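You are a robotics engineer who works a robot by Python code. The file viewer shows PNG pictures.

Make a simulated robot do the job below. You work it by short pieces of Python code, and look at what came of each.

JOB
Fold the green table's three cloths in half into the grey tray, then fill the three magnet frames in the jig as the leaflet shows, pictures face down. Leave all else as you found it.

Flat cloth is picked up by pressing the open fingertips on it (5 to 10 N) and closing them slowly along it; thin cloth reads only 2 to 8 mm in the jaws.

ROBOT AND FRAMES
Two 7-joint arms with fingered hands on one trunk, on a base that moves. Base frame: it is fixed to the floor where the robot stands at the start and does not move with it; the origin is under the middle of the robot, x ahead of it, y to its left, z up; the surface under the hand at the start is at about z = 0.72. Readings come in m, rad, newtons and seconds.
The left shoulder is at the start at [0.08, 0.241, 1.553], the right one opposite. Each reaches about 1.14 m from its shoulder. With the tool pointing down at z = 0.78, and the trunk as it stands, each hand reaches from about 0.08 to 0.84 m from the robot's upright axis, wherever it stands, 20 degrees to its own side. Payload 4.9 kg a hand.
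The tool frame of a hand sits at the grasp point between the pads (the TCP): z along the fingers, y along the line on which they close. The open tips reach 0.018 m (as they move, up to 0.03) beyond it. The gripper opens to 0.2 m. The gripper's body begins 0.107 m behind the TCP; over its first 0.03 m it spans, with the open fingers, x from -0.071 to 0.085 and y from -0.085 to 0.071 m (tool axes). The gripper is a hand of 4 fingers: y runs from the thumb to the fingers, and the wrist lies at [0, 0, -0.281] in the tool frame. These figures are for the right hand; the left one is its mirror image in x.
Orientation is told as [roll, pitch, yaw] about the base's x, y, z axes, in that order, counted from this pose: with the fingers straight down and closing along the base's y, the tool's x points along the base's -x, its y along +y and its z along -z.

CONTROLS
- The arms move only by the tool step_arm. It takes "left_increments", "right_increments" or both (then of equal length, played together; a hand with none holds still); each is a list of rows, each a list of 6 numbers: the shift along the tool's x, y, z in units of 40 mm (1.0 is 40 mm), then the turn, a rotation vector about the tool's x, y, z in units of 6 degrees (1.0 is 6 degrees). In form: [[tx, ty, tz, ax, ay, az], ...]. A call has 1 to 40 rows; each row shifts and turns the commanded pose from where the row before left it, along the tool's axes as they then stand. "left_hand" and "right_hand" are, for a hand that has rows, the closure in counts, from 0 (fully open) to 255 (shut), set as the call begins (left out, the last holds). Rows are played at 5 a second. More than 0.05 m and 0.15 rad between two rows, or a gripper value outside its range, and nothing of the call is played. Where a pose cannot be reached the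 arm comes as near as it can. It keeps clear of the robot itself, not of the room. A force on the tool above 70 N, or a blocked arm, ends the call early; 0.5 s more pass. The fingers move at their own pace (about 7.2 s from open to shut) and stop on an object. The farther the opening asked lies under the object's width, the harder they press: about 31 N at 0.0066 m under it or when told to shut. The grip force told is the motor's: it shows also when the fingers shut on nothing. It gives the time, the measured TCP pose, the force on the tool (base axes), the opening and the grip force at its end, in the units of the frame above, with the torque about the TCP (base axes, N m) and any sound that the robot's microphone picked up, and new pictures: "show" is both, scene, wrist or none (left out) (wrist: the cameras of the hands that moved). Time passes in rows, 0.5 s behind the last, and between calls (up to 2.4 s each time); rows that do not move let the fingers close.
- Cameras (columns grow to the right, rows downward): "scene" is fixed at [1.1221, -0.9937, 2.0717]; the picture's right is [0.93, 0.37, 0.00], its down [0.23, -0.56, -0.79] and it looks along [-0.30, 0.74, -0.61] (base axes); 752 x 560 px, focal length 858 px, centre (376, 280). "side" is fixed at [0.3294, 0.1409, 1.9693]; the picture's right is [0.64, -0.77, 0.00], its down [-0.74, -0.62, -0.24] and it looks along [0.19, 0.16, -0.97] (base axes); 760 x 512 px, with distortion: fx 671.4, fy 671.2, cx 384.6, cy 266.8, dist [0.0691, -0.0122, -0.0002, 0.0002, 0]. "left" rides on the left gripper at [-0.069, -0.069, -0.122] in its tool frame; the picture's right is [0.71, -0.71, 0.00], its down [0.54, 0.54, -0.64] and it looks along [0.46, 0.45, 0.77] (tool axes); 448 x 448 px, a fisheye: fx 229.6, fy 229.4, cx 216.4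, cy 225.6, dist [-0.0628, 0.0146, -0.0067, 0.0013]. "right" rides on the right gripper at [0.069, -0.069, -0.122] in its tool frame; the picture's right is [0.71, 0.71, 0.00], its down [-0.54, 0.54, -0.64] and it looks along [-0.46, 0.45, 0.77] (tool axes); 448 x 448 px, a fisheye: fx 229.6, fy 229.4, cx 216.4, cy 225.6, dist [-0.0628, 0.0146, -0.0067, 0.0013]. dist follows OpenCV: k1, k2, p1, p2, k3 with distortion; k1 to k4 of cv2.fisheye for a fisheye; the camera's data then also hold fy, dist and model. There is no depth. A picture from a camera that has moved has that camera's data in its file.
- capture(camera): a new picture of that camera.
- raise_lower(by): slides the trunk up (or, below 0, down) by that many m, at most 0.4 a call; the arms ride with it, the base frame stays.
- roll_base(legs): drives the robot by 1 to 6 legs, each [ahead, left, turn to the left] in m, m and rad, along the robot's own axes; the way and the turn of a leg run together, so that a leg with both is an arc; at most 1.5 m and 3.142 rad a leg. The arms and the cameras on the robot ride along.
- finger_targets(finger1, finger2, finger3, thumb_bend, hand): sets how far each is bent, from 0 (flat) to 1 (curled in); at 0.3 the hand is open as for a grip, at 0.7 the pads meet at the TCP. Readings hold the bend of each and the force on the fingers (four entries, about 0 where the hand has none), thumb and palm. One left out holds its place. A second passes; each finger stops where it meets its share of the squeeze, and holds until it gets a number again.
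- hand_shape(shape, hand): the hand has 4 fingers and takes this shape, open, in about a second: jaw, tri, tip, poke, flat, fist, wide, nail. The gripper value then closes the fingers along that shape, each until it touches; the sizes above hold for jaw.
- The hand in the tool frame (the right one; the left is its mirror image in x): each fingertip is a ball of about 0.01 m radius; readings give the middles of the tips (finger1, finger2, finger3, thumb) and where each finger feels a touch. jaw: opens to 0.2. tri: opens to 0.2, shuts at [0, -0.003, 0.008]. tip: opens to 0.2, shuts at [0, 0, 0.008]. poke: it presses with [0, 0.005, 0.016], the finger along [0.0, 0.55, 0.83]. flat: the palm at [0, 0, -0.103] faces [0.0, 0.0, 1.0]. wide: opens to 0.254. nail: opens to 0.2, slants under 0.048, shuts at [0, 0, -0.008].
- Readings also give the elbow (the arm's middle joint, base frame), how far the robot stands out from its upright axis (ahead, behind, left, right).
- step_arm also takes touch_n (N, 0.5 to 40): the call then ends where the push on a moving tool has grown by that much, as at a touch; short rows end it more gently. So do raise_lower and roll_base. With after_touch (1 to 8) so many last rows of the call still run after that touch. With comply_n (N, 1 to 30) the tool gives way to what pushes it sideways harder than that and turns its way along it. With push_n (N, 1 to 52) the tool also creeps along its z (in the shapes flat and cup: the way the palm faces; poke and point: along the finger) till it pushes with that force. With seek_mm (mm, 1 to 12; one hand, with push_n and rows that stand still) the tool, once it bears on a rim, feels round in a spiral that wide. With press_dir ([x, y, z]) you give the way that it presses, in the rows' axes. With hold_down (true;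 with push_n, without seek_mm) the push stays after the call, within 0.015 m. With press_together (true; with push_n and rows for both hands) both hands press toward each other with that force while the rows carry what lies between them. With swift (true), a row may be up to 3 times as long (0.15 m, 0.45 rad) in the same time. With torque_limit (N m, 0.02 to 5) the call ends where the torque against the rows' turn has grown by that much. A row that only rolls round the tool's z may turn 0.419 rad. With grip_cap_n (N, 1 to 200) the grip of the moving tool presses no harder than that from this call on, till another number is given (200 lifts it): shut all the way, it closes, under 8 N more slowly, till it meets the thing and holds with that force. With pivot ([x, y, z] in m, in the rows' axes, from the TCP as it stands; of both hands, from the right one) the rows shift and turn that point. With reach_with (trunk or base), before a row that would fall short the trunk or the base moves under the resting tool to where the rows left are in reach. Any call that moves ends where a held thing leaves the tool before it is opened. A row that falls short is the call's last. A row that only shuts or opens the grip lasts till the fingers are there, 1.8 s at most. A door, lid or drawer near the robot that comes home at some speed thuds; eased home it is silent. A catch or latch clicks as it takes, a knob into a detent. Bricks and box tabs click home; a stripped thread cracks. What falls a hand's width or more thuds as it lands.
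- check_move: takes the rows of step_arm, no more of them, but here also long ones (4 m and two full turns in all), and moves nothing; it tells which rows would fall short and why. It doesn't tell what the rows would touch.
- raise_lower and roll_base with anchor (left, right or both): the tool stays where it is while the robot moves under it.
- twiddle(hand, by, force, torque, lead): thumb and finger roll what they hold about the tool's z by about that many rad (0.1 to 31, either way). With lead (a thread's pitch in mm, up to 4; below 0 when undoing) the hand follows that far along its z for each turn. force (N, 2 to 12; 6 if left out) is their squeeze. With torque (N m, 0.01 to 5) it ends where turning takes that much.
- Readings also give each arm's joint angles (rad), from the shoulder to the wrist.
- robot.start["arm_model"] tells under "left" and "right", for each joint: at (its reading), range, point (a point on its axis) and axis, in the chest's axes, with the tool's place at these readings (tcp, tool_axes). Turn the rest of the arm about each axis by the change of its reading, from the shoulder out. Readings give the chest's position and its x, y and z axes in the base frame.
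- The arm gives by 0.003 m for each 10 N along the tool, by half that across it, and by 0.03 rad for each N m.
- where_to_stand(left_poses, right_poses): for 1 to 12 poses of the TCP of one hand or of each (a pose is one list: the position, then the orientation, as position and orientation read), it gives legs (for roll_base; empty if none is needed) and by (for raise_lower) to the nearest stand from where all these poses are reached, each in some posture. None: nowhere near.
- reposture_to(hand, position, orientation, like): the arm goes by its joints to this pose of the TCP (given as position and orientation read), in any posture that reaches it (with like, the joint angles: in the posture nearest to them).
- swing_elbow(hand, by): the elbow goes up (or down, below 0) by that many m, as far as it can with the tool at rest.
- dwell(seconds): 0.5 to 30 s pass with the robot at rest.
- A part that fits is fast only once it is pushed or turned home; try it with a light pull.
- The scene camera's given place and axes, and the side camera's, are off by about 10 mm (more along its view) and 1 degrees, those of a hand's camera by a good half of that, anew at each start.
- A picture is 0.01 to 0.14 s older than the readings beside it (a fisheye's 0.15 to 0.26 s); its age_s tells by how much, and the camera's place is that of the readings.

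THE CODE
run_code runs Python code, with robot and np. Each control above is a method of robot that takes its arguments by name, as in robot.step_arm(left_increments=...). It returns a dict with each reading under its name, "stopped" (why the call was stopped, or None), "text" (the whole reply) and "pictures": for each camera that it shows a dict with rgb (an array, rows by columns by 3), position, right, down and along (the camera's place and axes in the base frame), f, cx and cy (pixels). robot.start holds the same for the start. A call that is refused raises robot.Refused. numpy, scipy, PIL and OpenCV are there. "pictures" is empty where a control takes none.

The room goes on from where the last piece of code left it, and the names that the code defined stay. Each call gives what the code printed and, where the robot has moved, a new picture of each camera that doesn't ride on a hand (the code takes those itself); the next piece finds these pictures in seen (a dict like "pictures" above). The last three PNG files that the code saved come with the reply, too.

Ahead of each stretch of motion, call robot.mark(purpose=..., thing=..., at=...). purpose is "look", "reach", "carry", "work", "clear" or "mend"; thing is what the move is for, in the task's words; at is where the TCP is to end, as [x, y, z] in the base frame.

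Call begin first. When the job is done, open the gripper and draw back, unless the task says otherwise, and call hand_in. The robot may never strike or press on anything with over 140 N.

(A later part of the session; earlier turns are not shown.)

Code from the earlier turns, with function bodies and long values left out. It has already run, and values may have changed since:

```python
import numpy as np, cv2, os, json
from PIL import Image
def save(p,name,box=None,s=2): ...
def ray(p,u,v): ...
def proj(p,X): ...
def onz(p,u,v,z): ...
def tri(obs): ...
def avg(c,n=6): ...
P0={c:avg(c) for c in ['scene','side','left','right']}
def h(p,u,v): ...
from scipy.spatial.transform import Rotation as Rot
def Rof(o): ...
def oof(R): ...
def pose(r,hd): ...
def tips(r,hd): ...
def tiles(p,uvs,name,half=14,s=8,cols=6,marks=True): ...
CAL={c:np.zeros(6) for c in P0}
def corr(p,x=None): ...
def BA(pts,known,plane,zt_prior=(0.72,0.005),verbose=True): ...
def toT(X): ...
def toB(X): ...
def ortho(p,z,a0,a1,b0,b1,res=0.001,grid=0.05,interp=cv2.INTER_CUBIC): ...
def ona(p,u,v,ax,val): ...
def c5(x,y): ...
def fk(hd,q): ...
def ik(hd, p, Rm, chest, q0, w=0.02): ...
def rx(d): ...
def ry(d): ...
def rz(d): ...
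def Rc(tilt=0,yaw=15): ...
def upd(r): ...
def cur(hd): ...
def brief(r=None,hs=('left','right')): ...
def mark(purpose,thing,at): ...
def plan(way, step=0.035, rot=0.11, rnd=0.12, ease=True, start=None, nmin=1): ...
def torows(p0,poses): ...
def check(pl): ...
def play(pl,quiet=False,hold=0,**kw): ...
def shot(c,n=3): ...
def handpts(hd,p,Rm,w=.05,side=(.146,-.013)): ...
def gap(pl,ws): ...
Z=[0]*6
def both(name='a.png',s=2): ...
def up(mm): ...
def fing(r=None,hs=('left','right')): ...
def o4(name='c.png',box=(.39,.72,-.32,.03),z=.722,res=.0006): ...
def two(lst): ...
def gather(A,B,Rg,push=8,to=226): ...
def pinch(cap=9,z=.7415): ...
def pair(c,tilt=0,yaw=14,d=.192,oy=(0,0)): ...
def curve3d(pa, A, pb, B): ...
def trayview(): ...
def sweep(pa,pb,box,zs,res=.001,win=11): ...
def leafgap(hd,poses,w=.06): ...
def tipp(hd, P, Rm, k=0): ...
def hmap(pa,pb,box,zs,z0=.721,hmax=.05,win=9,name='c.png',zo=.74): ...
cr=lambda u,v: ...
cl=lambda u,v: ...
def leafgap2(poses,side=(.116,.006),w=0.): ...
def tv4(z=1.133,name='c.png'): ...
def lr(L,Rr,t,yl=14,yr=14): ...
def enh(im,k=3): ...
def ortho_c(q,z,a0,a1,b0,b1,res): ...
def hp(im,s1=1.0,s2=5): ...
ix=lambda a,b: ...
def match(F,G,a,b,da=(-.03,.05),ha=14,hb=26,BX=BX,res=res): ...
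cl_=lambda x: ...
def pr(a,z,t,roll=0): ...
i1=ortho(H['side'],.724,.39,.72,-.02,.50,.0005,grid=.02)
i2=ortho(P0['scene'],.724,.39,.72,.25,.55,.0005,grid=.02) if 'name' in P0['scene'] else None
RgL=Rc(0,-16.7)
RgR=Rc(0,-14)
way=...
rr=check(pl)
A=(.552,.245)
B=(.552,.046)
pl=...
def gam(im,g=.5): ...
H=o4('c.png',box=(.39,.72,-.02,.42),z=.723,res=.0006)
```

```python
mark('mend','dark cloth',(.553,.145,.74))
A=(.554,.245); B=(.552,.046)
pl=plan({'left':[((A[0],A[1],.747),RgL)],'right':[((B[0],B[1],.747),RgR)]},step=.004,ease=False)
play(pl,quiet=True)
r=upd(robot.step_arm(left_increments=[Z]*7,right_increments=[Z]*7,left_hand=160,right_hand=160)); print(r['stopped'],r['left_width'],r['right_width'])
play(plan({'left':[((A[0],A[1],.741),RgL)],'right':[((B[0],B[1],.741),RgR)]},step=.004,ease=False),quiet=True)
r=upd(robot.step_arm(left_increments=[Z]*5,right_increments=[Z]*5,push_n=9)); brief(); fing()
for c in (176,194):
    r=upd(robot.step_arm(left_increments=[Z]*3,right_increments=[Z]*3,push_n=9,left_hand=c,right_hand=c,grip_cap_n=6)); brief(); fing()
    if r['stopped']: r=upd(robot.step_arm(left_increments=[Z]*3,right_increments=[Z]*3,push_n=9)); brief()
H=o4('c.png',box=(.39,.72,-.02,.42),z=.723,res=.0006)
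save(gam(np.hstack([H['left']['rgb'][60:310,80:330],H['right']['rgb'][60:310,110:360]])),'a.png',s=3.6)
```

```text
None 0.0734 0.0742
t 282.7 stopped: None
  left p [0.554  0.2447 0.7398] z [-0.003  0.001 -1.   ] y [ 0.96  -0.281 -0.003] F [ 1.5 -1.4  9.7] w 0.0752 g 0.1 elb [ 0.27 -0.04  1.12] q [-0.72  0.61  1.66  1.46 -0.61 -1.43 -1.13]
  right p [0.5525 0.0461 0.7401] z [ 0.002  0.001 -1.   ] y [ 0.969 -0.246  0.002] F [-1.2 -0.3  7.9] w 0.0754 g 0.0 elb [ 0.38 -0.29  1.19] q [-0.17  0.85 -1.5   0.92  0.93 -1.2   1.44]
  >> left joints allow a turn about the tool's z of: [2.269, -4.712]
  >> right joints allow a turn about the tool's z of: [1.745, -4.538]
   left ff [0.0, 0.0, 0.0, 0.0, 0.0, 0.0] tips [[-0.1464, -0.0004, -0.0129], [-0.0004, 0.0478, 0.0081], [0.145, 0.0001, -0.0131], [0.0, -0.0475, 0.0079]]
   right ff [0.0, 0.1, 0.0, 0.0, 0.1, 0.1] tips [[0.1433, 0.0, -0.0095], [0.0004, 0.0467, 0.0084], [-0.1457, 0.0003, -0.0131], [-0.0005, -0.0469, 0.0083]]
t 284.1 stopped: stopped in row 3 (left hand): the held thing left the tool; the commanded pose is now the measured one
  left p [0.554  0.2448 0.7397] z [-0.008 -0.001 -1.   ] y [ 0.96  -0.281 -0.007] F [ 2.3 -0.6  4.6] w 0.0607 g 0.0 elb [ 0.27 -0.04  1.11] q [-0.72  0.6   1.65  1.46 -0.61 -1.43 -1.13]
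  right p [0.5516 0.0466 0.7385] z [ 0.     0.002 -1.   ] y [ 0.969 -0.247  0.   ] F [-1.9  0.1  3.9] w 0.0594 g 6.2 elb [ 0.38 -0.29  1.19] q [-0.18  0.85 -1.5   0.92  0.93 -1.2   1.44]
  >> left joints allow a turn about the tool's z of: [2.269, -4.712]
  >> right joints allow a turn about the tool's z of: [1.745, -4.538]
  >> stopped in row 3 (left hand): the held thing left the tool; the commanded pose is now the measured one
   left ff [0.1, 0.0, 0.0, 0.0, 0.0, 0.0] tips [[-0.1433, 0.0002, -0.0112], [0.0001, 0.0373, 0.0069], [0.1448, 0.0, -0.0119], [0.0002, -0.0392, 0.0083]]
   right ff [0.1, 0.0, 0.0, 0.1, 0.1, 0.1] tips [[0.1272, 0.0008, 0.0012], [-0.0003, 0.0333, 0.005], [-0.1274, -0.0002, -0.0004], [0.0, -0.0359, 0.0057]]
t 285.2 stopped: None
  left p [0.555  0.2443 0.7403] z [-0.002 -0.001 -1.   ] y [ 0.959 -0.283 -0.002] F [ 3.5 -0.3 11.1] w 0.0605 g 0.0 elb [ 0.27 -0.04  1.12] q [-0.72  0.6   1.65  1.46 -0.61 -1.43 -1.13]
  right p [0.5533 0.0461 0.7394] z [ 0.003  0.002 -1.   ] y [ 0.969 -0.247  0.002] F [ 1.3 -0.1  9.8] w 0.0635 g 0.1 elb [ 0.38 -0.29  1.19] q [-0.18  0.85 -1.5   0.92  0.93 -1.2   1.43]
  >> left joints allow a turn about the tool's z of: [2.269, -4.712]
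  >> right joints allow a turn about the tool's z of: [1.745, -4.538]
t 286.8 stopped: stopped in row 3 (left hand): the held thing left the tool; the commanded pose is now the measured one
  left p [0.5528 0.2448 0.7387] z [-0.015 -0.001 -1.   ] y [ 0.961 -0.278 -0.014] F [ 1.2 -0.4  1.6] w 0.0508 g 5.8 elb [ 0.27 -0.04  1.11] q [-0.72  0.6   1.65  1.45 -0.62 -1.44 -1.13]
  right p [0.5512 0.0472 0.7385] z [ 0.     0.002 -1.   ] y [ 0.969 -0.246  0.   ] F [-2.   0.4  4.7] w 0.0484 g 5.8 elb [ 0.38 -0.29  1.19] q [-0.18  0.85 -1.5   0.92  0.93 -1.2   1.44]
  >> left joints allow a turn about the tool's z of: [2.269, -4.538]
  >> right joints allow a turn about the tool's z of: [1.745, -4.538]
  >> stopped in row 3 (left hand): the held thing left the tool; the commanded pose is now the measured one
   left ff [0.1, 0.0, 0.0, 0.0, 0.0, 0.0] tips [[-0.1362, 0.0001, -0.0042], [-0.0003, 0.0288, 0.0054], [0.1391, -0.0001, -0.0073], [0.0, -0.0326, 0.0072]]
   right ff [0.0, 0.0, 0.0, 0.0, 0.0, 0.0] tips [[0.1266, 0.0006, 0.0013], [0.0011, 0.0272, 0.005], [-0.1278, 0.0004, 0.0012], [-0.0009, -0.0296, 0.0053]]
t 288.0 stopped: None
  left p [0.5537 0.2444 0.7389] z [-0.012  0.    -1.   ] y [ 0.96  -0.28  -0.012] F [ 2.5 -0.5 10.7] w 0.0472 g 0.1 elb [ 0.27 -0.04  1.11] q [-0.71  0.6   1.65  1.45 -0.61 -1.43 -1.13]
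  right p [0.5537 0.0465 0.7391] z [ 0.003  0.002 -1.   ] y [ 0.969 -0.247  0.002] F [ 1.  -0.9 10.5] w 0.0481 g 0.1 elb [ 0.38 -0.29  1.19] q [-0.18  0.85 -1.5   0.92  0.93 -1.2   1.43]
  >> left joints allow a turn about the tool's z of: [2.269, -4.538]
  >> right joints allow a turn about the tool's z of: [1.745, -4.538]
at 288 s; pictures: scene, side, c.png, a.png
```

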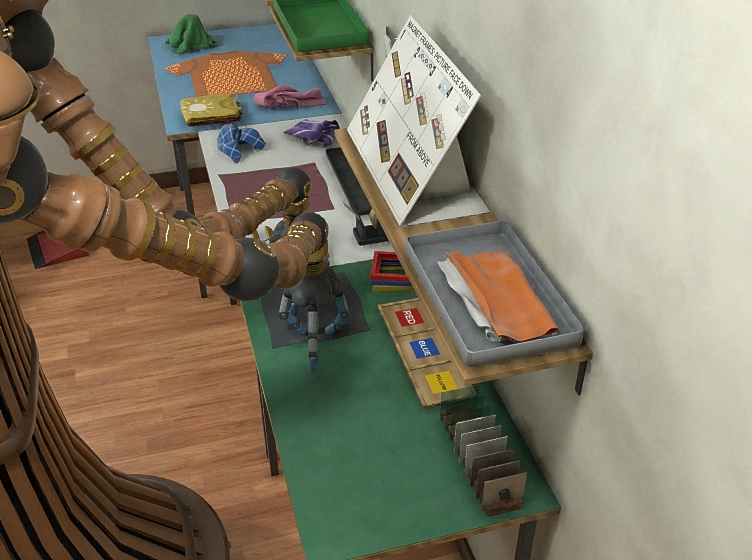

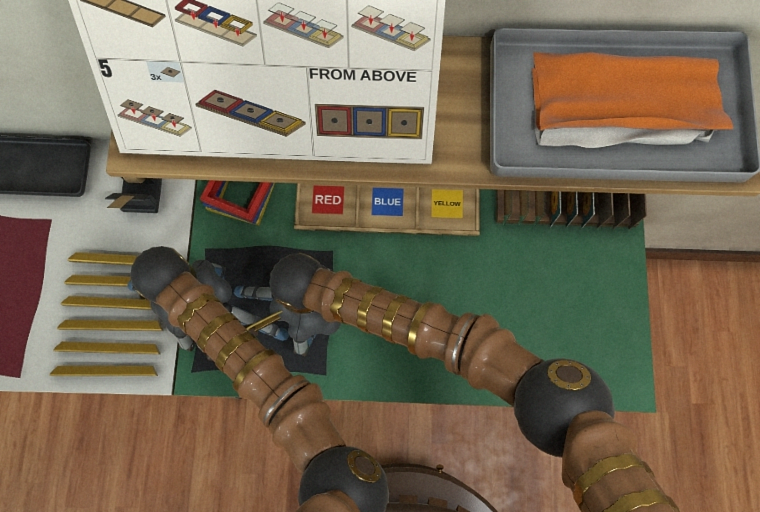

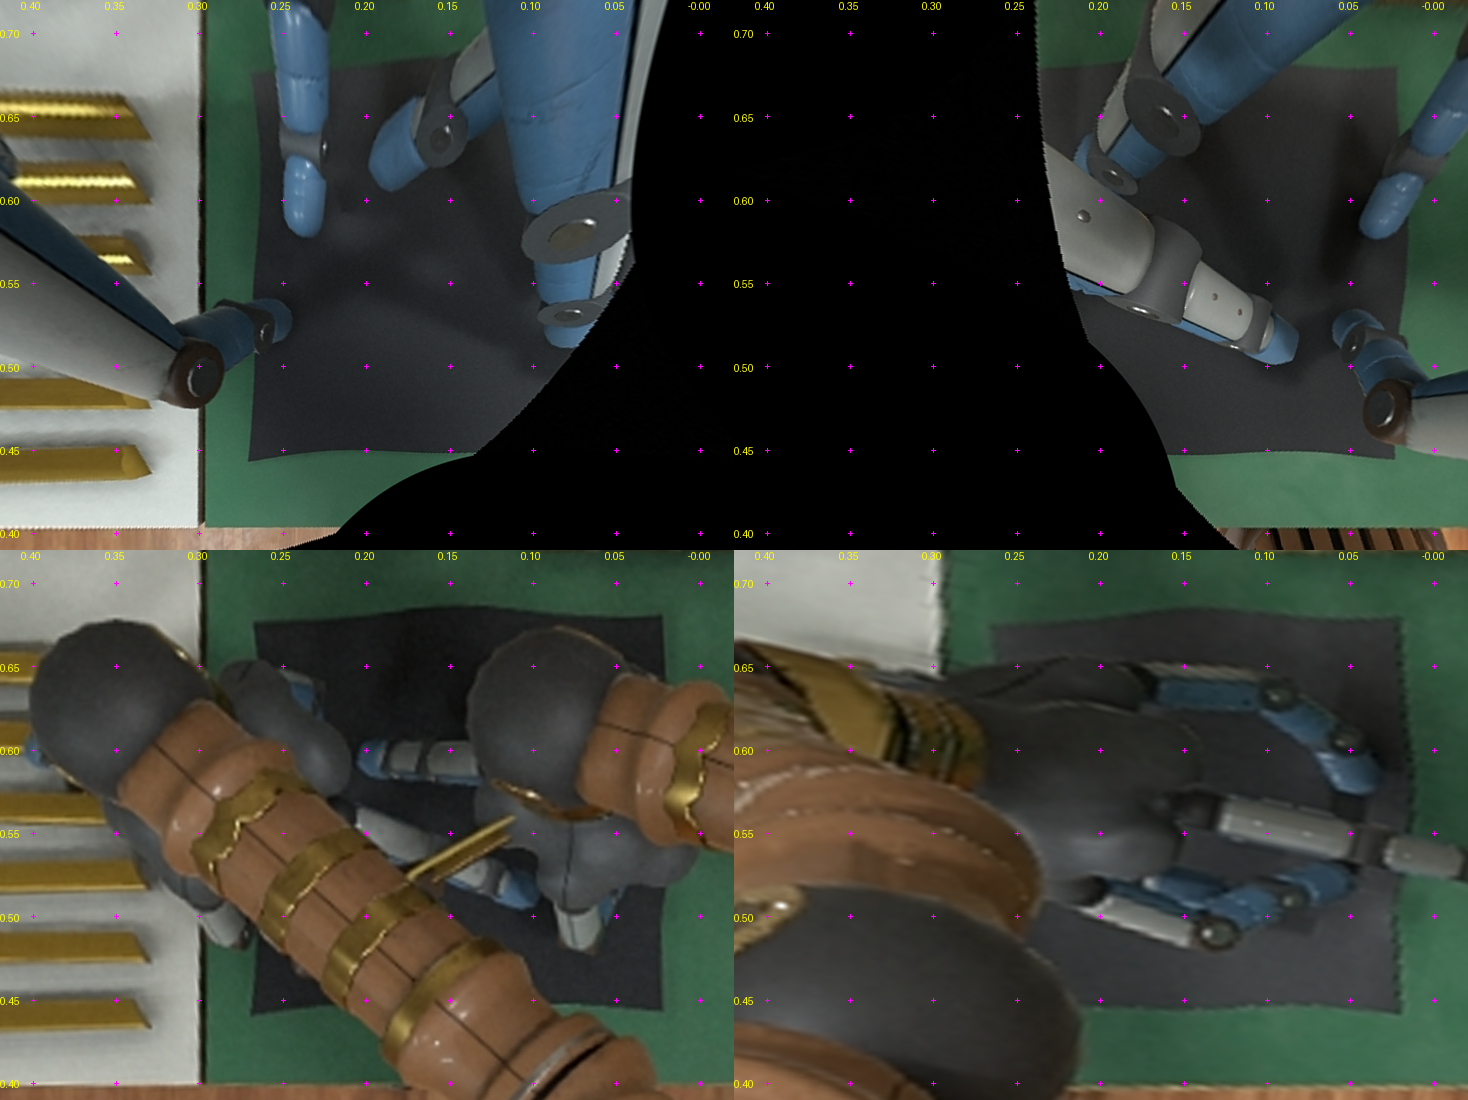

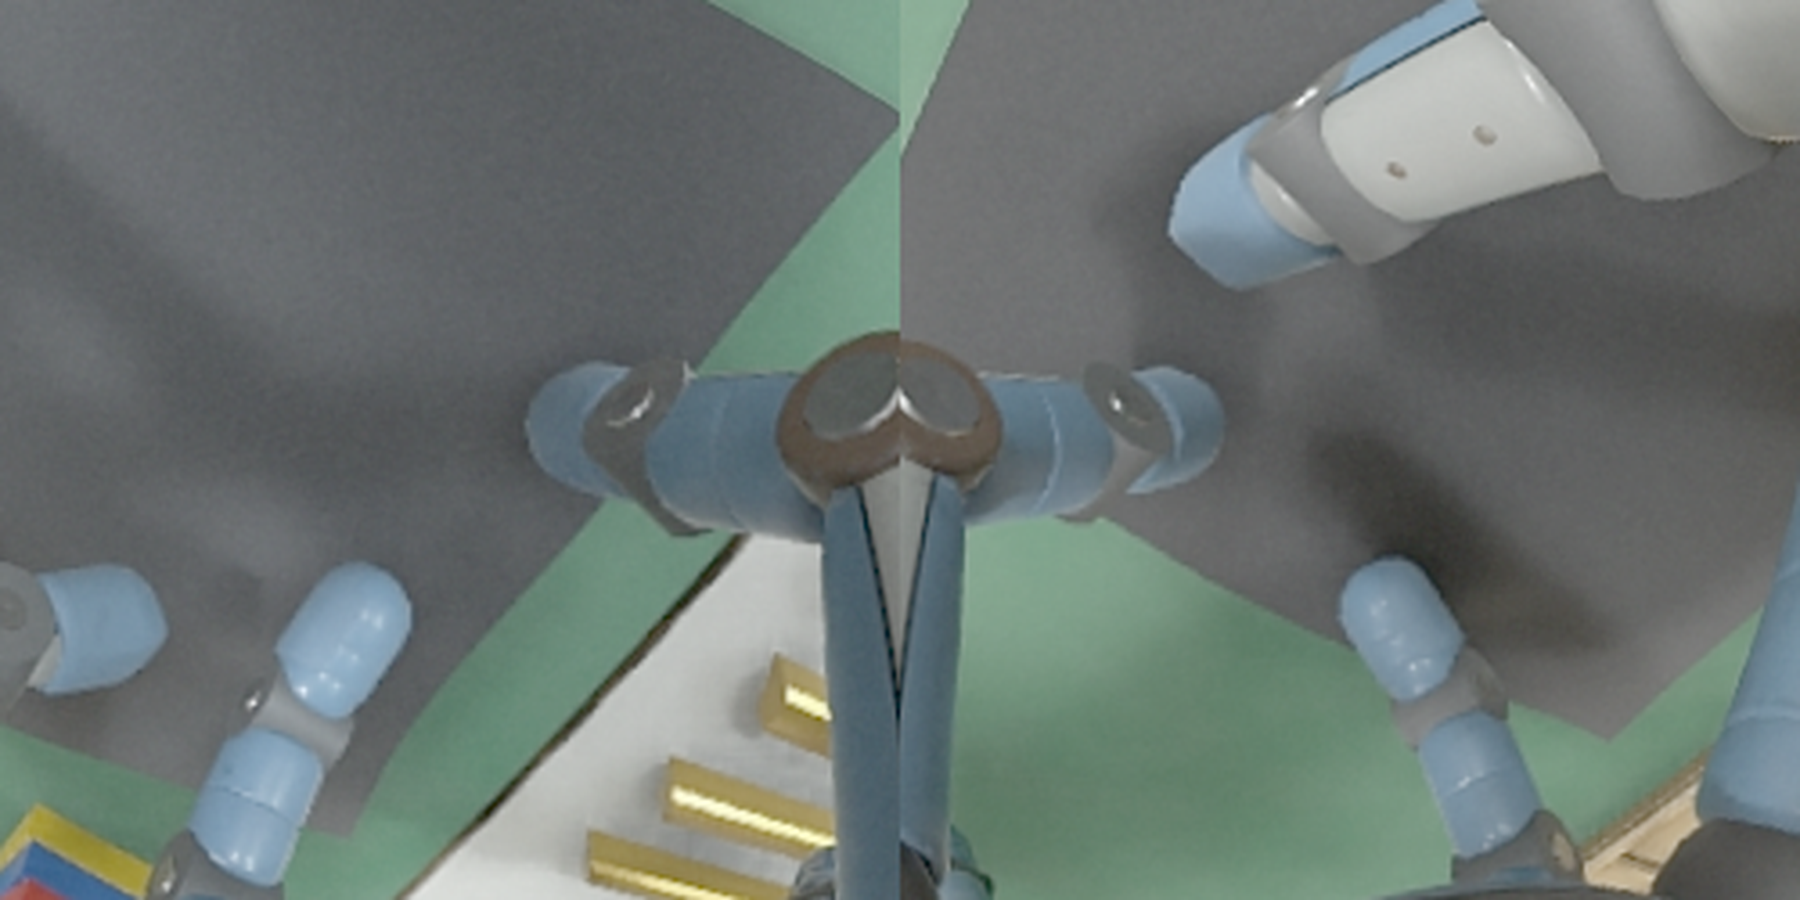

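```python
r=upd(robot.dwell(seconds=.5)); fing(); brief()
for hd in('left','right'):
    print(hd,'torque',toT(r[hd+'_ft_torque']),'tips z',toT(tips(r,hd))[:,2].round(4),'bend',r[hd+'_bend'])
H={c:shot(c,20) for c in CAL}
def st(im,lo=15,hi=95): return np.clip((im.astype(float)-lo)/(hi-lo)*255,0,255).astype(np.uint8)
save(st(np.hstack([H['left']['rgb'][0:330,40:380],H['right']['rgb'][0:330,70:410]])),'a.png',s=2.6)
save(st(H['scene']['rgb'],20,130),'b.png',(250,260,385,360),9)
```

```text
left ff [0.0, 0.0, 0.0, 0.0, 0.0, 0.0] tips [[-0.1456, 0.0001, -0.0124], [0.0001, 0.031, 0.0069], [0.1458, -0.0005, -0.0131], [-0.0004, -0.0319, 0.008]]
   right ff [0.1, 0.0, 0.0, 0.1, 0.0, 0.1] tips [[0.1465, 0.0002, -0.0131], [-0.0001, 0.0322, 0.0081], [-0.1459, -0.0004, -0.0128], [0.0001, -0.0327, 0.0081]]
t 288.5 stopped: None
  left p [0.5535 0.2445 0.7395] z [-0.01 -0.   -1.  ] y [ 0.96 -0.28 -0.01] F [ 2.8 -0.6 12.4] w 0.0464 g 0.1 elb [ 0.27 -0.04  1.11] q [-0.71  0.6   1.65  1.45 -0.61 -1.43 -1.13]
  right p [0.5539 0.0466 0.7399] z [ 0.003  0.002 -1.   ] y [ 0.969 -0.247  0.002] F [ 0.7 -0.8 12.2] w 0.0457 g 0.0 elb [ 0.38 -0.29  1.19] q [-0.18  0.85 -1.5   0.92  0.93 -1.2   1.43]
left torque [0.0501 0.2773 0.16  ] tips z [0.7523 0.7323 0.7522 0.7318] bend [0.0, 0.62, 0.0, 0.61]
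right torque [-0.1759 -0.1294 -0.11  ] tips z [0.7534 0.7319 0.7523 0.7317] bend [0.0, 0.61, 0.0, 0.61]
at 288 s; pictures: scene, side, a.png, b.png
```

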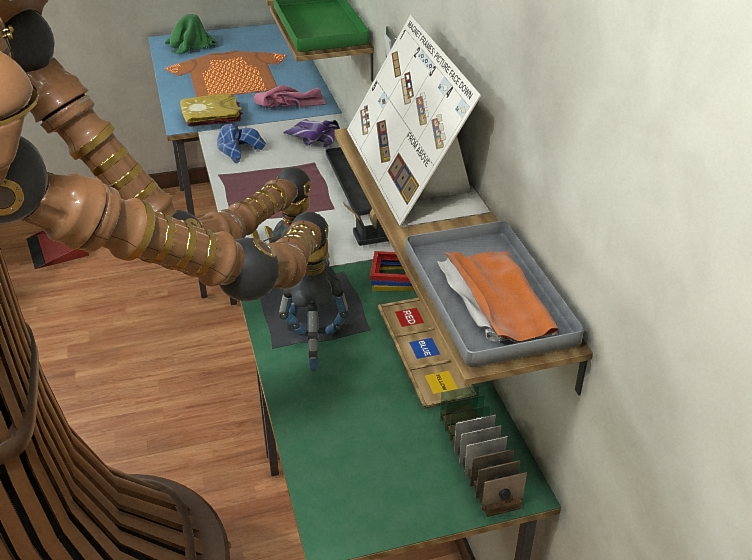

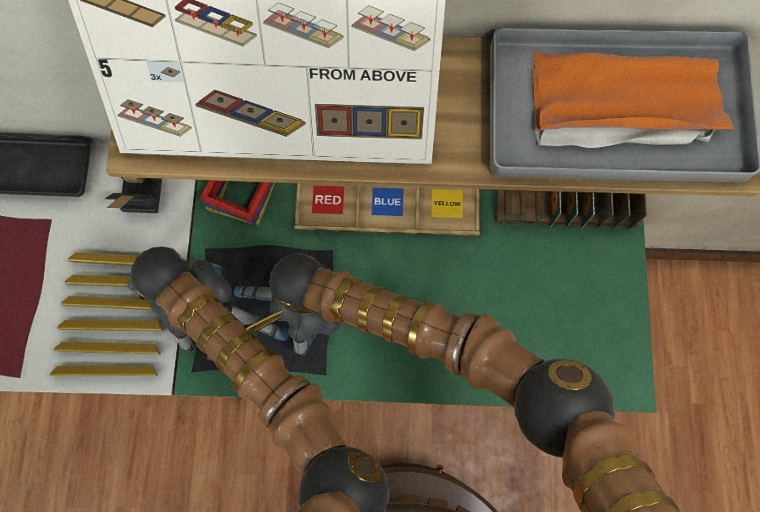

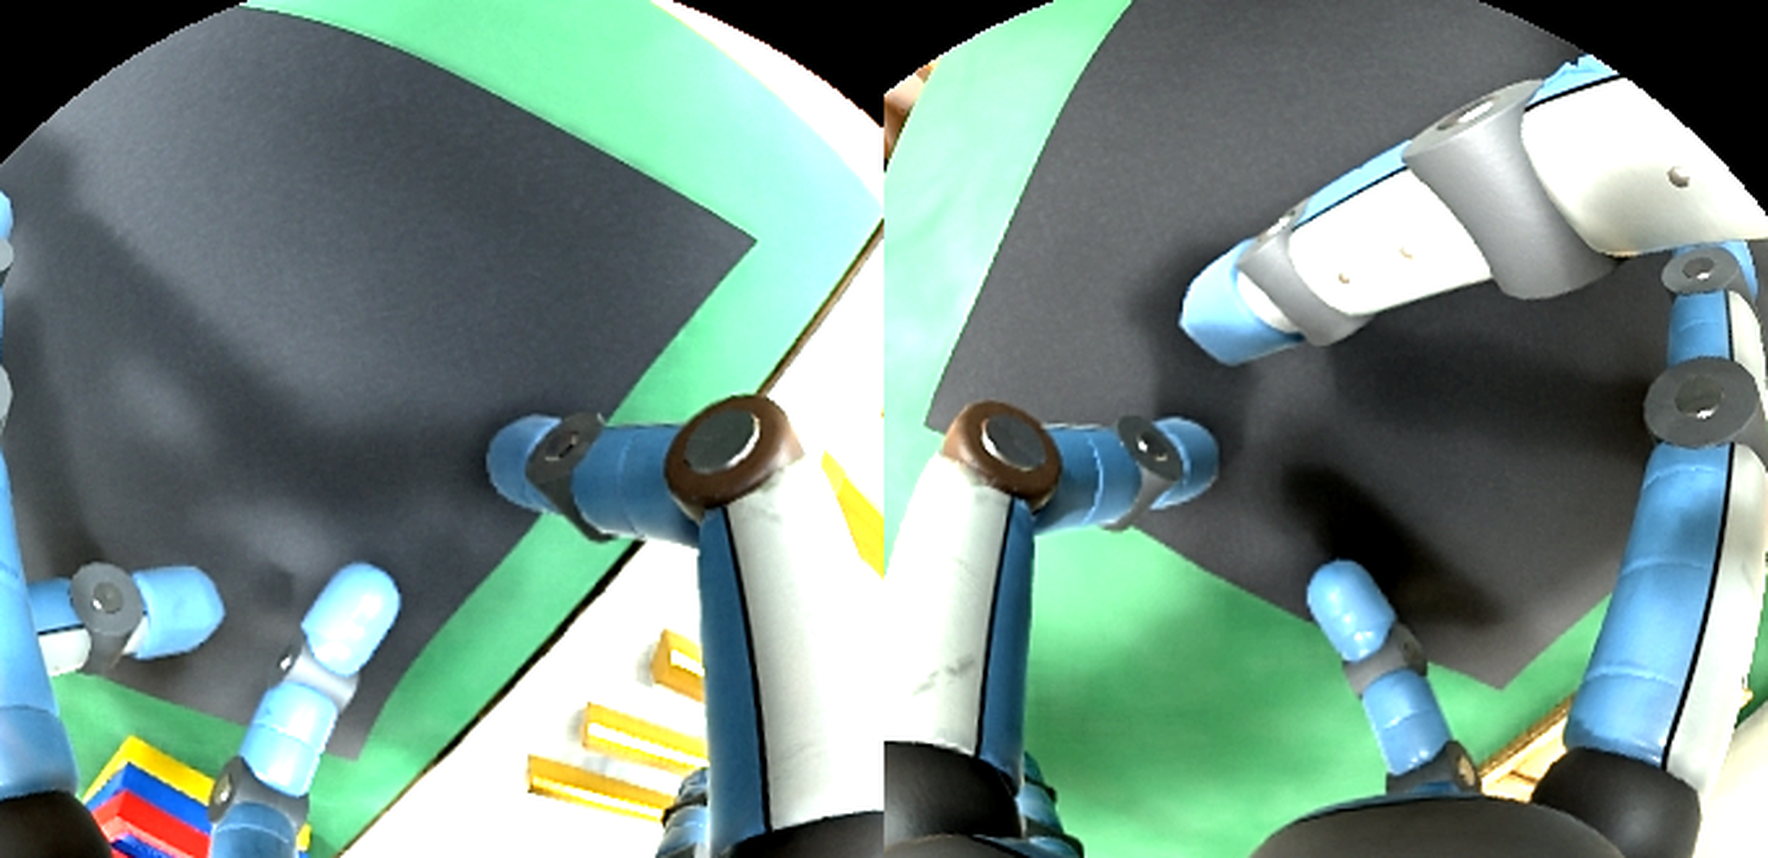

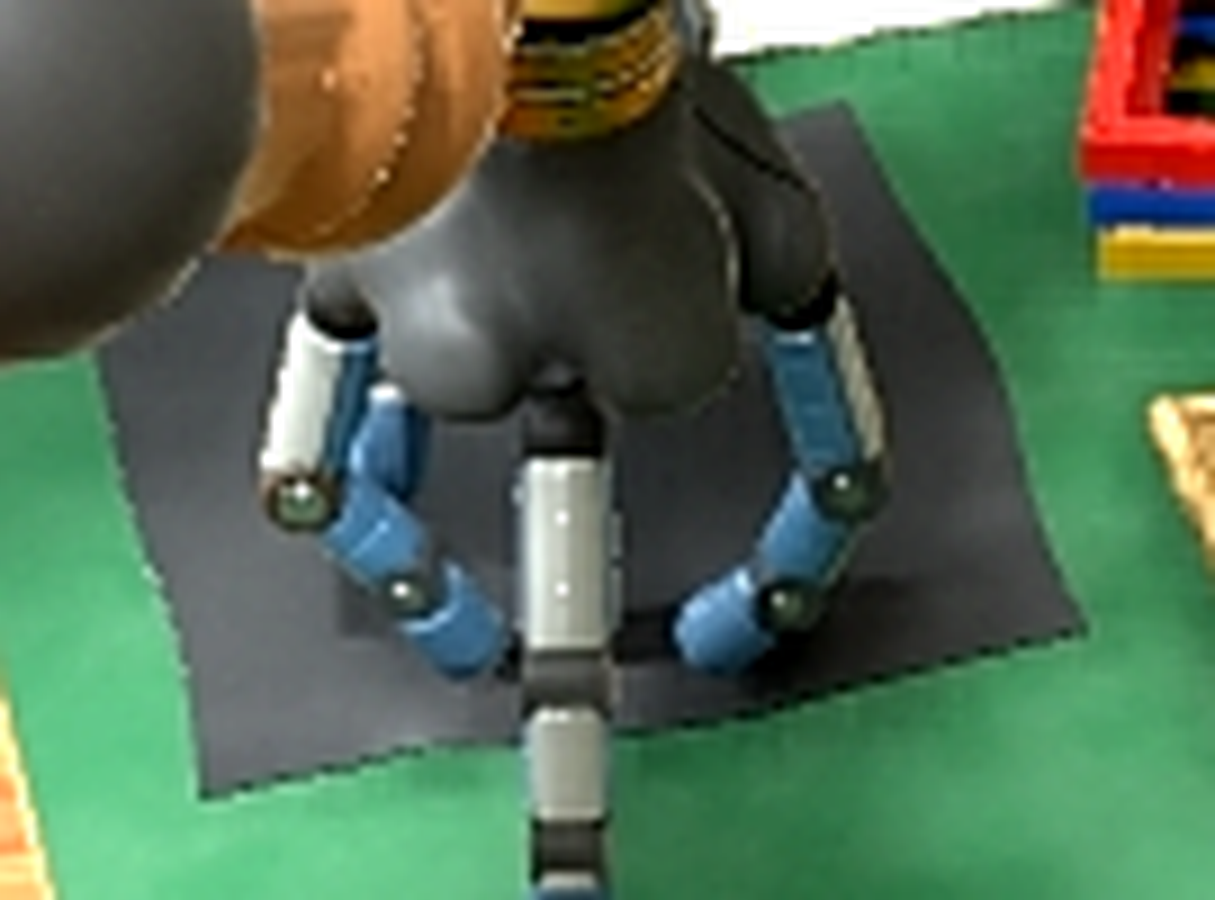

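```python
tl=[0,0,0,0,0,0]
def tiltrow(hd,deg):
    p,Rm=cur(hd); R2=Rm@Rot.from_rotvec([np.radians(deg),0,0]).as_matrix()
    return deg/6,(R2@[0,.03,.008]-Rm@[0,.03,.008])[2]
print(tiltrow('left',1),tiltrow('right',1))
sg=1 if tiltrow('left',1)[1]<0 else -1
rowL=[0,0,0,sg*.35/6,0,0]; rowR=[0,0,0,sg*.5/6,0,0]
r=upd(robot.step_arm(left_increments=[rowL]*3+[Z]*2,right_increments=[rowR]*3+[Z]*2,push_n=10,left_hand=218,right_hand=218,grip_cap_n=7)); brief(); fing()
if r['stopped']: r=upd(robot.step_arm(left_increments=[Z]*3,right_increments=[Z]*3,push_n=10)); brief(); fing()
H=o4('c.png',box=(.39,.72,-.02,.42),z=.723,res=.0006)
save(st(np.hstack([H['left']['rgb'][60:310,80:330],H['right']['rgb'][60:310,110:360]])),'a.png',s=3.6)
save(st(H['scene']['rgb'],20,130),'b.png',(250,260,385,360),9)
```

```text
(0.16666666666666666, np.float64(-0.0005208834329785399)) (0.16666666666666666, np.float64(-0.0005226387343807131))
t 290.0 stopped: None
  left p [0.5522 0.2447 0.7371] z [-0.028  0.004 -1.   ] y [ 0.96  -0.28  -0.028] F [ 2.4 -1.1  6.6] w 0.0328 g 6.1 elb [ 0.27 -0.04  1.11] q [-0.71  0.6   1.64  1.44 -0.63 -1.44 -1.12]
  right p [0.5513 0.0467 0.7367] z [-0.021  0.011 -1.   ] y [ 0.968 -0.249 -0.023] F [-0.1 -0.9  2.1] w 0.0313 g 6.9 elb [ 0.37 -0.29  1.19] q [-0.18  0.85 -1.48  0.9   0.95 -1.2   1.41]
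  >> left joints allow a turn about the tool's z of: [2.269, -4.538]
  >> right joints allow a turn about the tool's z of: [1.745, -4.363]
   left ff [0.1, 0.0, 0.0, 0.0, 0.0, 0.0] tips [[-0.1363, 0.0005, -0.0056], [-0.0004, 0.0194, 0.0057], [0.1322, -0.0004, -0.0019], [-0.0002, -0.0214, 0.0049]]
   right ff [0.0, 0.0, 0.0, 0.0, 0.0, 0.0] tips [[0.1288, 0.0004, 0.0001], [-0.0006, 0.0161, 0.0041], [-0.1295, 0.0002, -0.0015], [0.0005, -0.0189, 0.0052]]
at 290 s; pictures: scene, side, c.png, a.png, b.png
```

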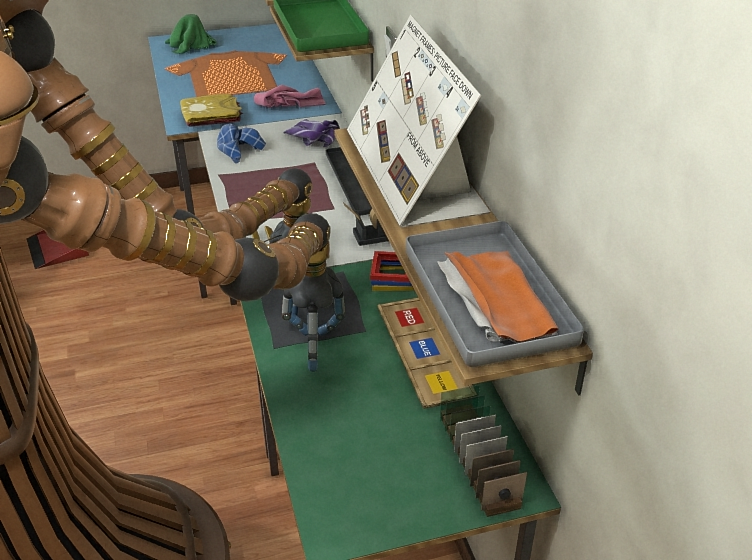

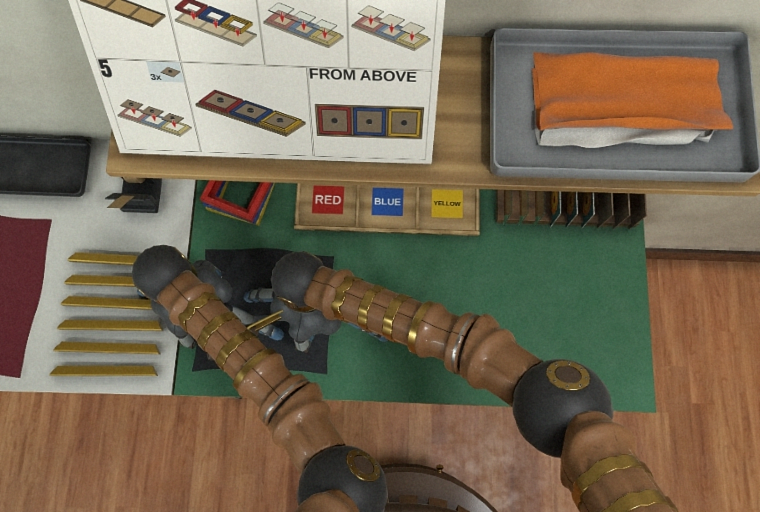

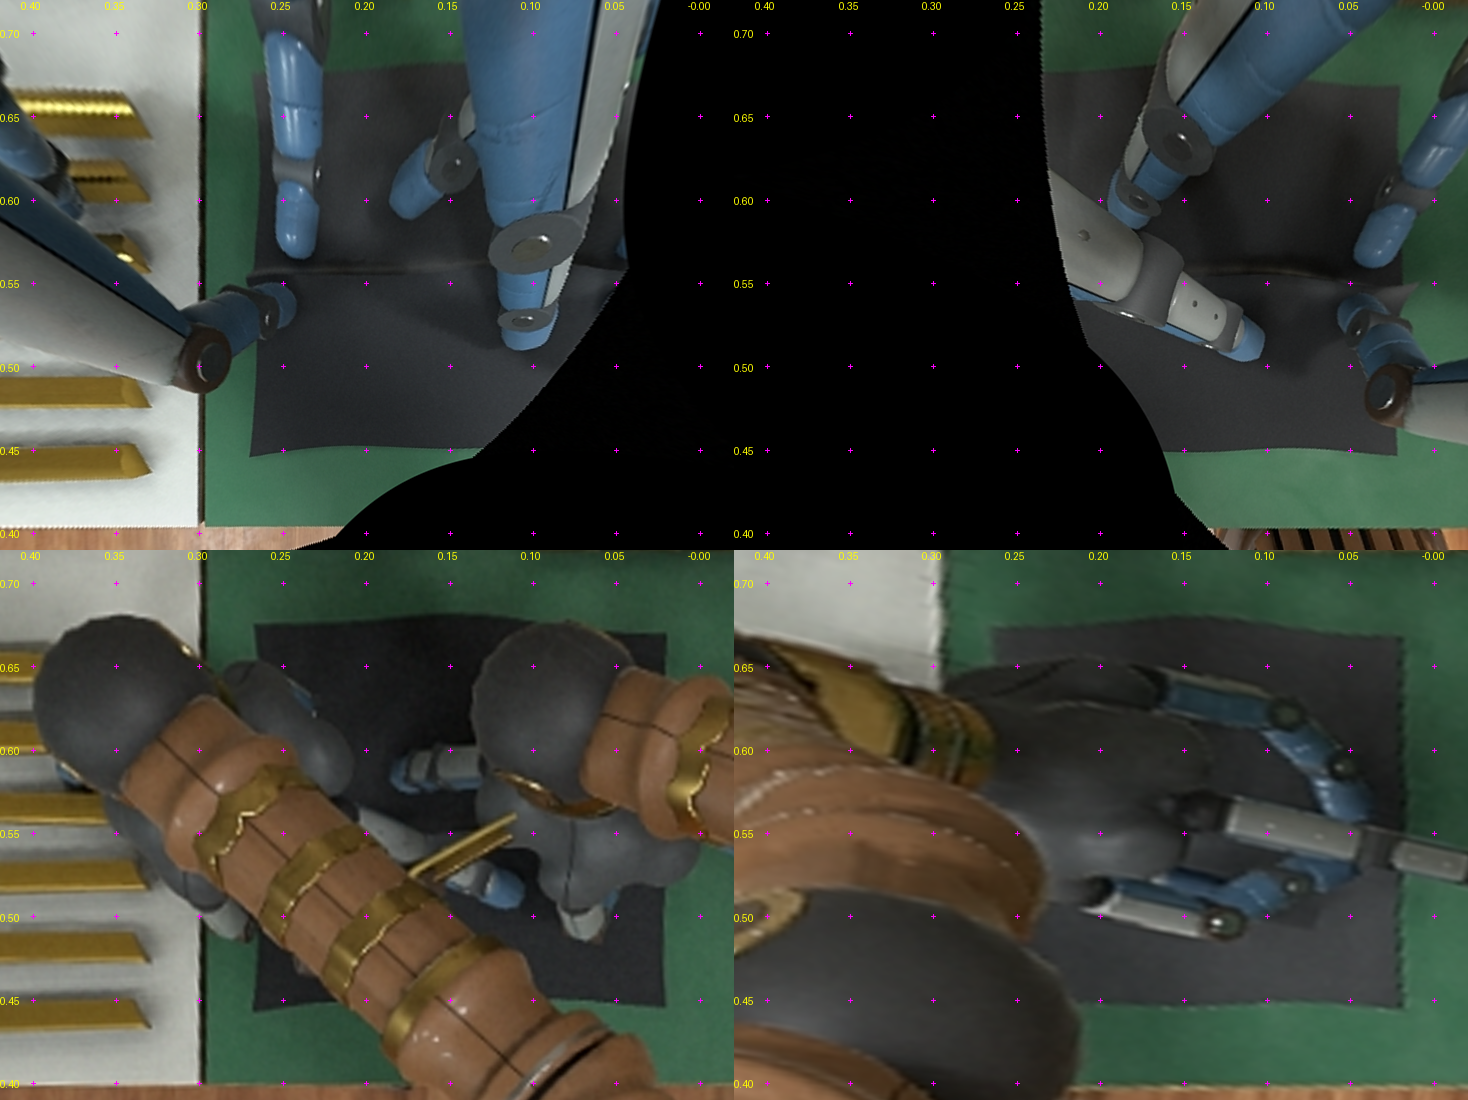

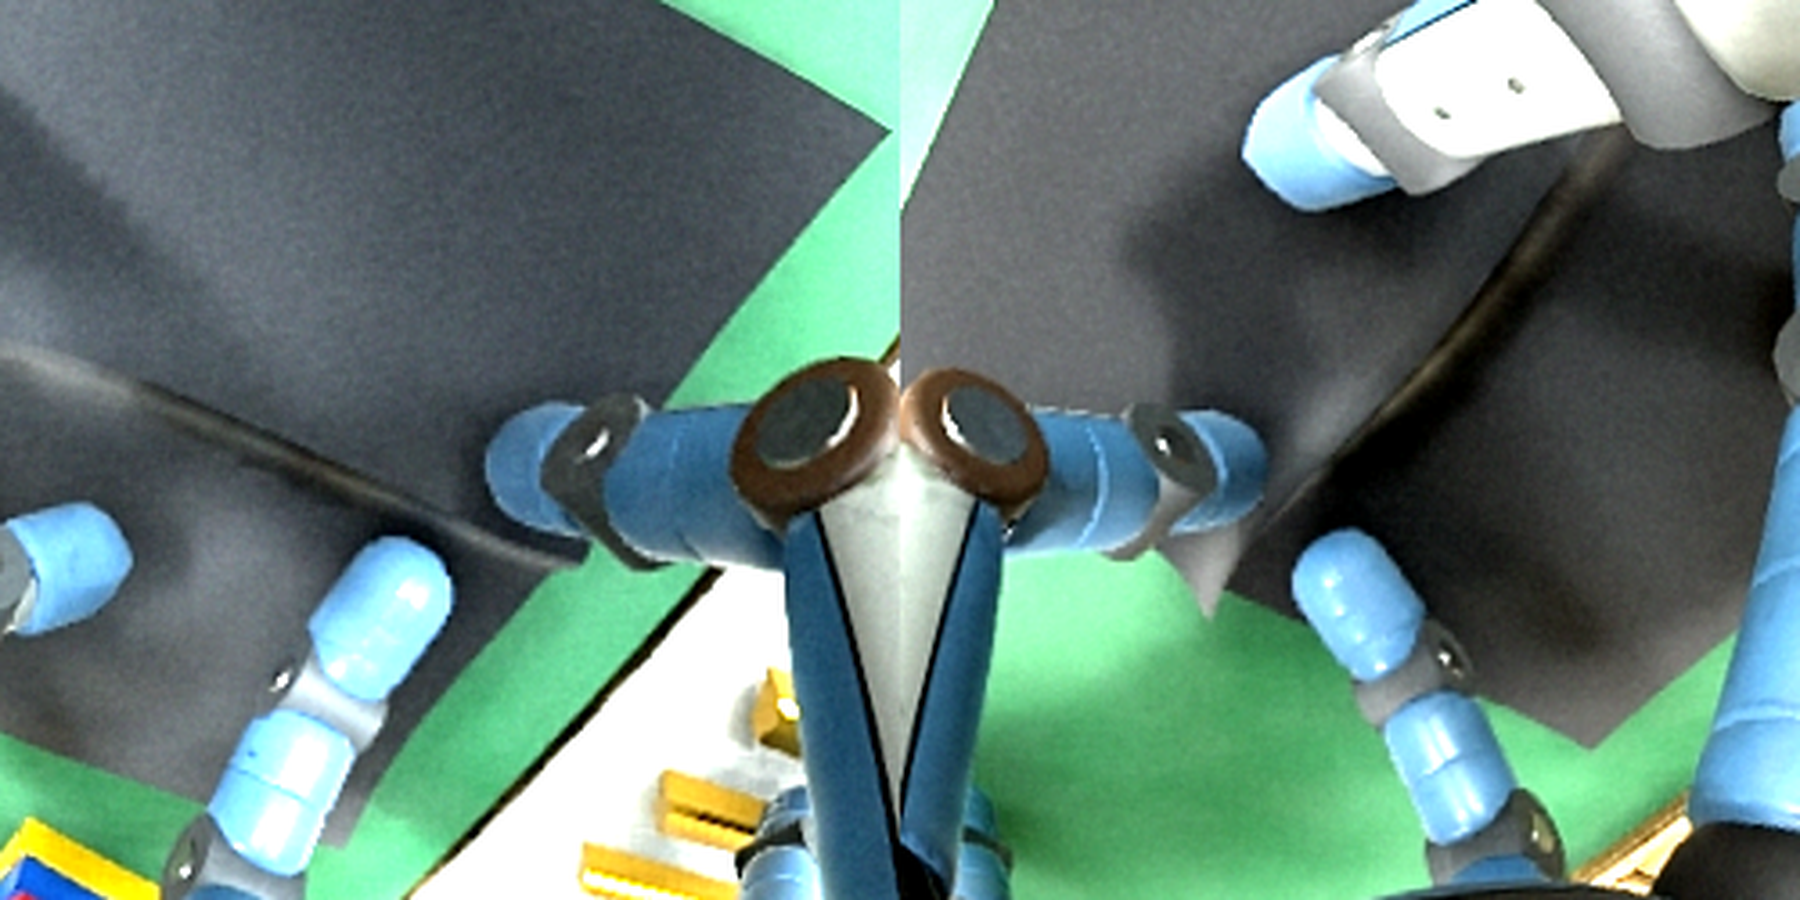

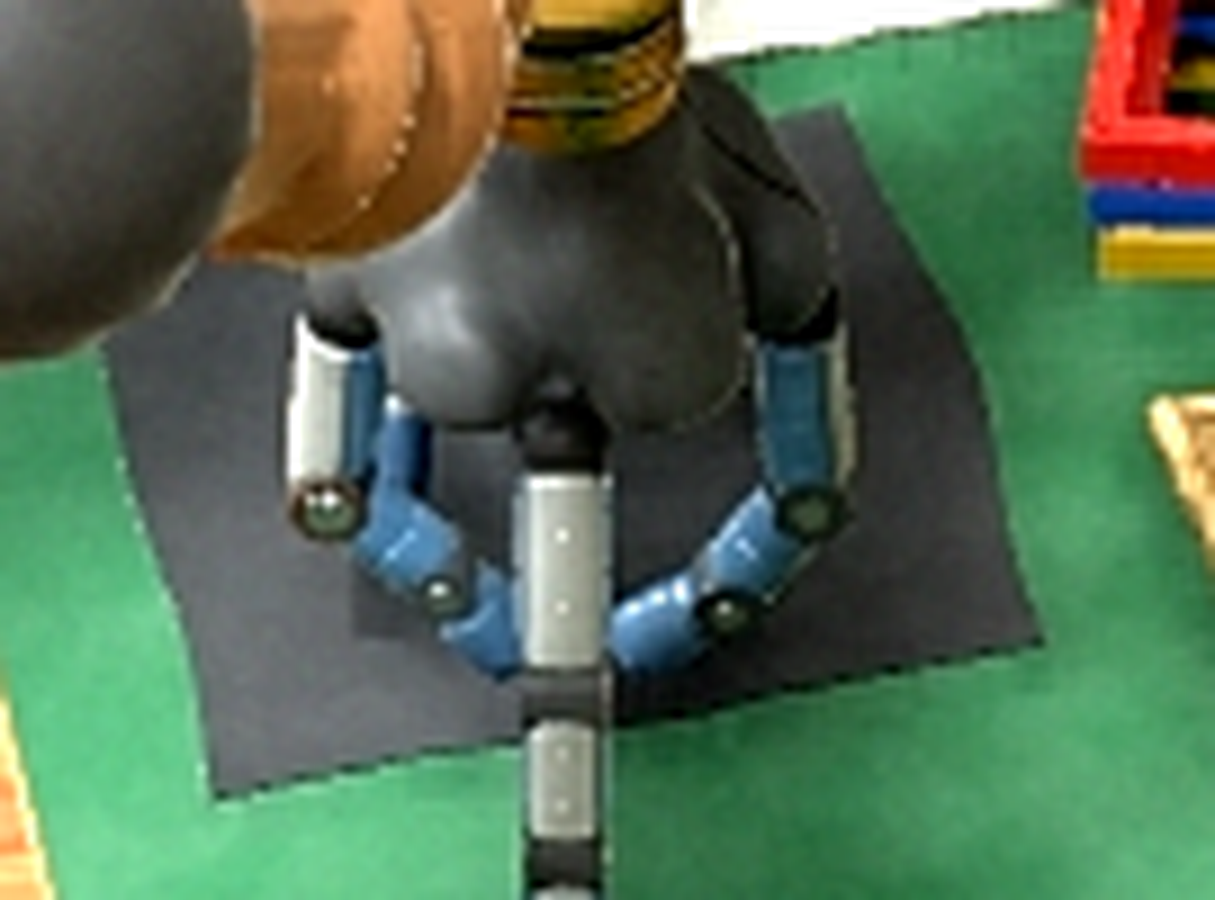

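```python
RtL=Rc(-3.5,-16.7); RtR=Rc(-3.5,-14)
pl=plan({'left':[((.555,.2445,.7435),Rc(-2,-16.7)),((.565,.2425,.7455),RtL)],'right':[((.553,.0465,.7435),Rc(-2,-14)),((.562,.046,.7455),RtR)]},step=.003,ease=False)
mark('reach','dark cloth',(.55,.145,.74))
r=play(pl,quiet=True,left_hand=191,right_hand=191)
if r['stopped']:
    print(r['stopped']); r=play(plan({'left':[((.565,.2425,.7455),RtL)],'right':[((.562,.046,.7455),RtR)]},step=.004,ease=False,nmin=2),quiet=True)
brief(); fing()
r=upd(robot.step_arm(left_increments=[up(-1.2)]*2+[Z]*3,right_increments=[up(-1.2)]*2+[Z]*3,push_n=7)); brief()
def shiftrows(hd,v,n):
    p,Rm=cur(hd); return [[*(Rm.T@np.array(v)/n/.04),0,0,0]]*n
r=upd(robot.step_arm(left_increments=shiftrows('left',(-.026,0,0),7),right_increments=shiftrows('right',(-.026,0,0),7),push_n=7)); brief(); fing()
H=o4('c.png',box=(.39,.72,-.02,.42),z=.723,res=.0006)
save(st(np.hstack([H['left']['rgb'][60:310,80:330],H['right']['rgb'][60:310,110:360]])),'a.png',s=3.6)
```

```text
t 291.7 stopped: None
  left p [0.5655 0.2422 0.7435] z [-0.059 -0.001 -0.998] y [ 0.957 -0.285 -0.056] F [ 0.6 -0.8  0.3] w 0.0511 g 0.0 elb [ 0.28 -0.04  1.12] q [-0.65  0.63  1.58  1.4  -0.68 -1.46 -1.1 ]
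  right p [0.5618 0.0469 0.7448] z [-0.07   0.001 -0.998] y [ 0.968 -0.24  -0.068] F [-0.5 -1.   0.8] w 0.0493 g 0.1 elb [ 0.38 -0.27  1.2 ] q [-0.22  0.87 -1.44  0.82  1.02 -1.22  1.32]
  >> left joints allow a turn about the tool's z of: [2.269, -4.363]
  >> right joints allow a turn about the tool's z of: [1.745, -4.363]
   left ff [0.1, 0.1, 0.1, 0.0, 0.1, 0.0] tips [[-0.1439, -0.0007, -0.0119], [0.0001, 0.0353, 0.0084], [0.1391, -0.0003, -0.007], [-0.0005, -0.0351, 0.0084]]
   right ff [0.1, 0.0, 0.1, 0.1, 0.0, 0.0] tips [[0.1447, 0.0002, -0.0105], [-0.0003, 0.0348, 0.0079], [-0.1457, 0.0007, -0.0124], [0.0003, -0.0355, 0.0078]]
t 293.2 stopped: None
  left p [0.5662 0.2422 0.741 ] z [-0.05  -0.003 -0.999] y [ 0.957 -0.285 -0.047] F [ 2.7 -0.9  9. ] w 0.0508 g 0.1 elb [ 0.28 -0.03  1.12] q [-0.65  0.62  1.58  1.39 -0.66 -1.45 -1.1 ]
  right p [0.5625 0.0463 0.7419] z [-0.06  -0.002 -0.998] y [ 0.969 -0.24  -0.058] F [0.5 0.3 7. ] w 0.0499 g 0.0 elb [ 0.38 -0.27  1.2 ] q [-0.23  0.87 -1.44  0.81  1.01 -1.22  1.33]
  >> left joints allow a turn about the tool's z of: [2.269, -4.363]
  >> right joints allow a turn about the tool's z of: [1.745, -4.363]
t 295.1 stopped: None
  left p [0.539  0.2424 0.741 ] z [-0.057 -0.001 -0.998] y [ 0.957 -0.285 -0.054] F [ 3.8 -0.3  2.3] w 0.0491 g 0.1 elb [ 0.26 -0.04  1.11] q [-0.73  0.59  1.64  1.46 -0.63 -1.48 -1.12]
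  right p [0.5359 0.0468 0.7413] z [-0.061 -0.001 -0.998] y [ 0.969 -0.24  -0.059] F [ 2.2 -0.9  4. ] w 0.0493 g 0.1 elb [ 0.37 -0.29  1.19] q [-0.18  0.84 -1.46  0.92  0.96 -1.25  1.4 ]
  >> left joints allow a turn about the tool's z of: [2.269, -4.538]
  >> right joints allow a turn about the tool's z of: [1.745, -4.363]
   left ff [0.1, 0.0, 0.0, 0.0, 0.0, 0.0] tips [[-0.1439, -0.0007, -0.0119], [-0.0019, 0.0316, 0.007], [0.1408, -0.0002, -0.0081], [-0.0005, -0.0351, 0.0084]]
   right ff [0.0, 0.1, 0.0, 0.1, 0.1, 0.0] tips [[0.1447, 0.0002, -0.0105], [-0.0004, 0.0338, 0.0076], [-0.1457, 0.0007, -0.0124], [0.0003, -0.0355, 0.0078]]
at 295 s; pictures: scene, side, c.png, a.png
```

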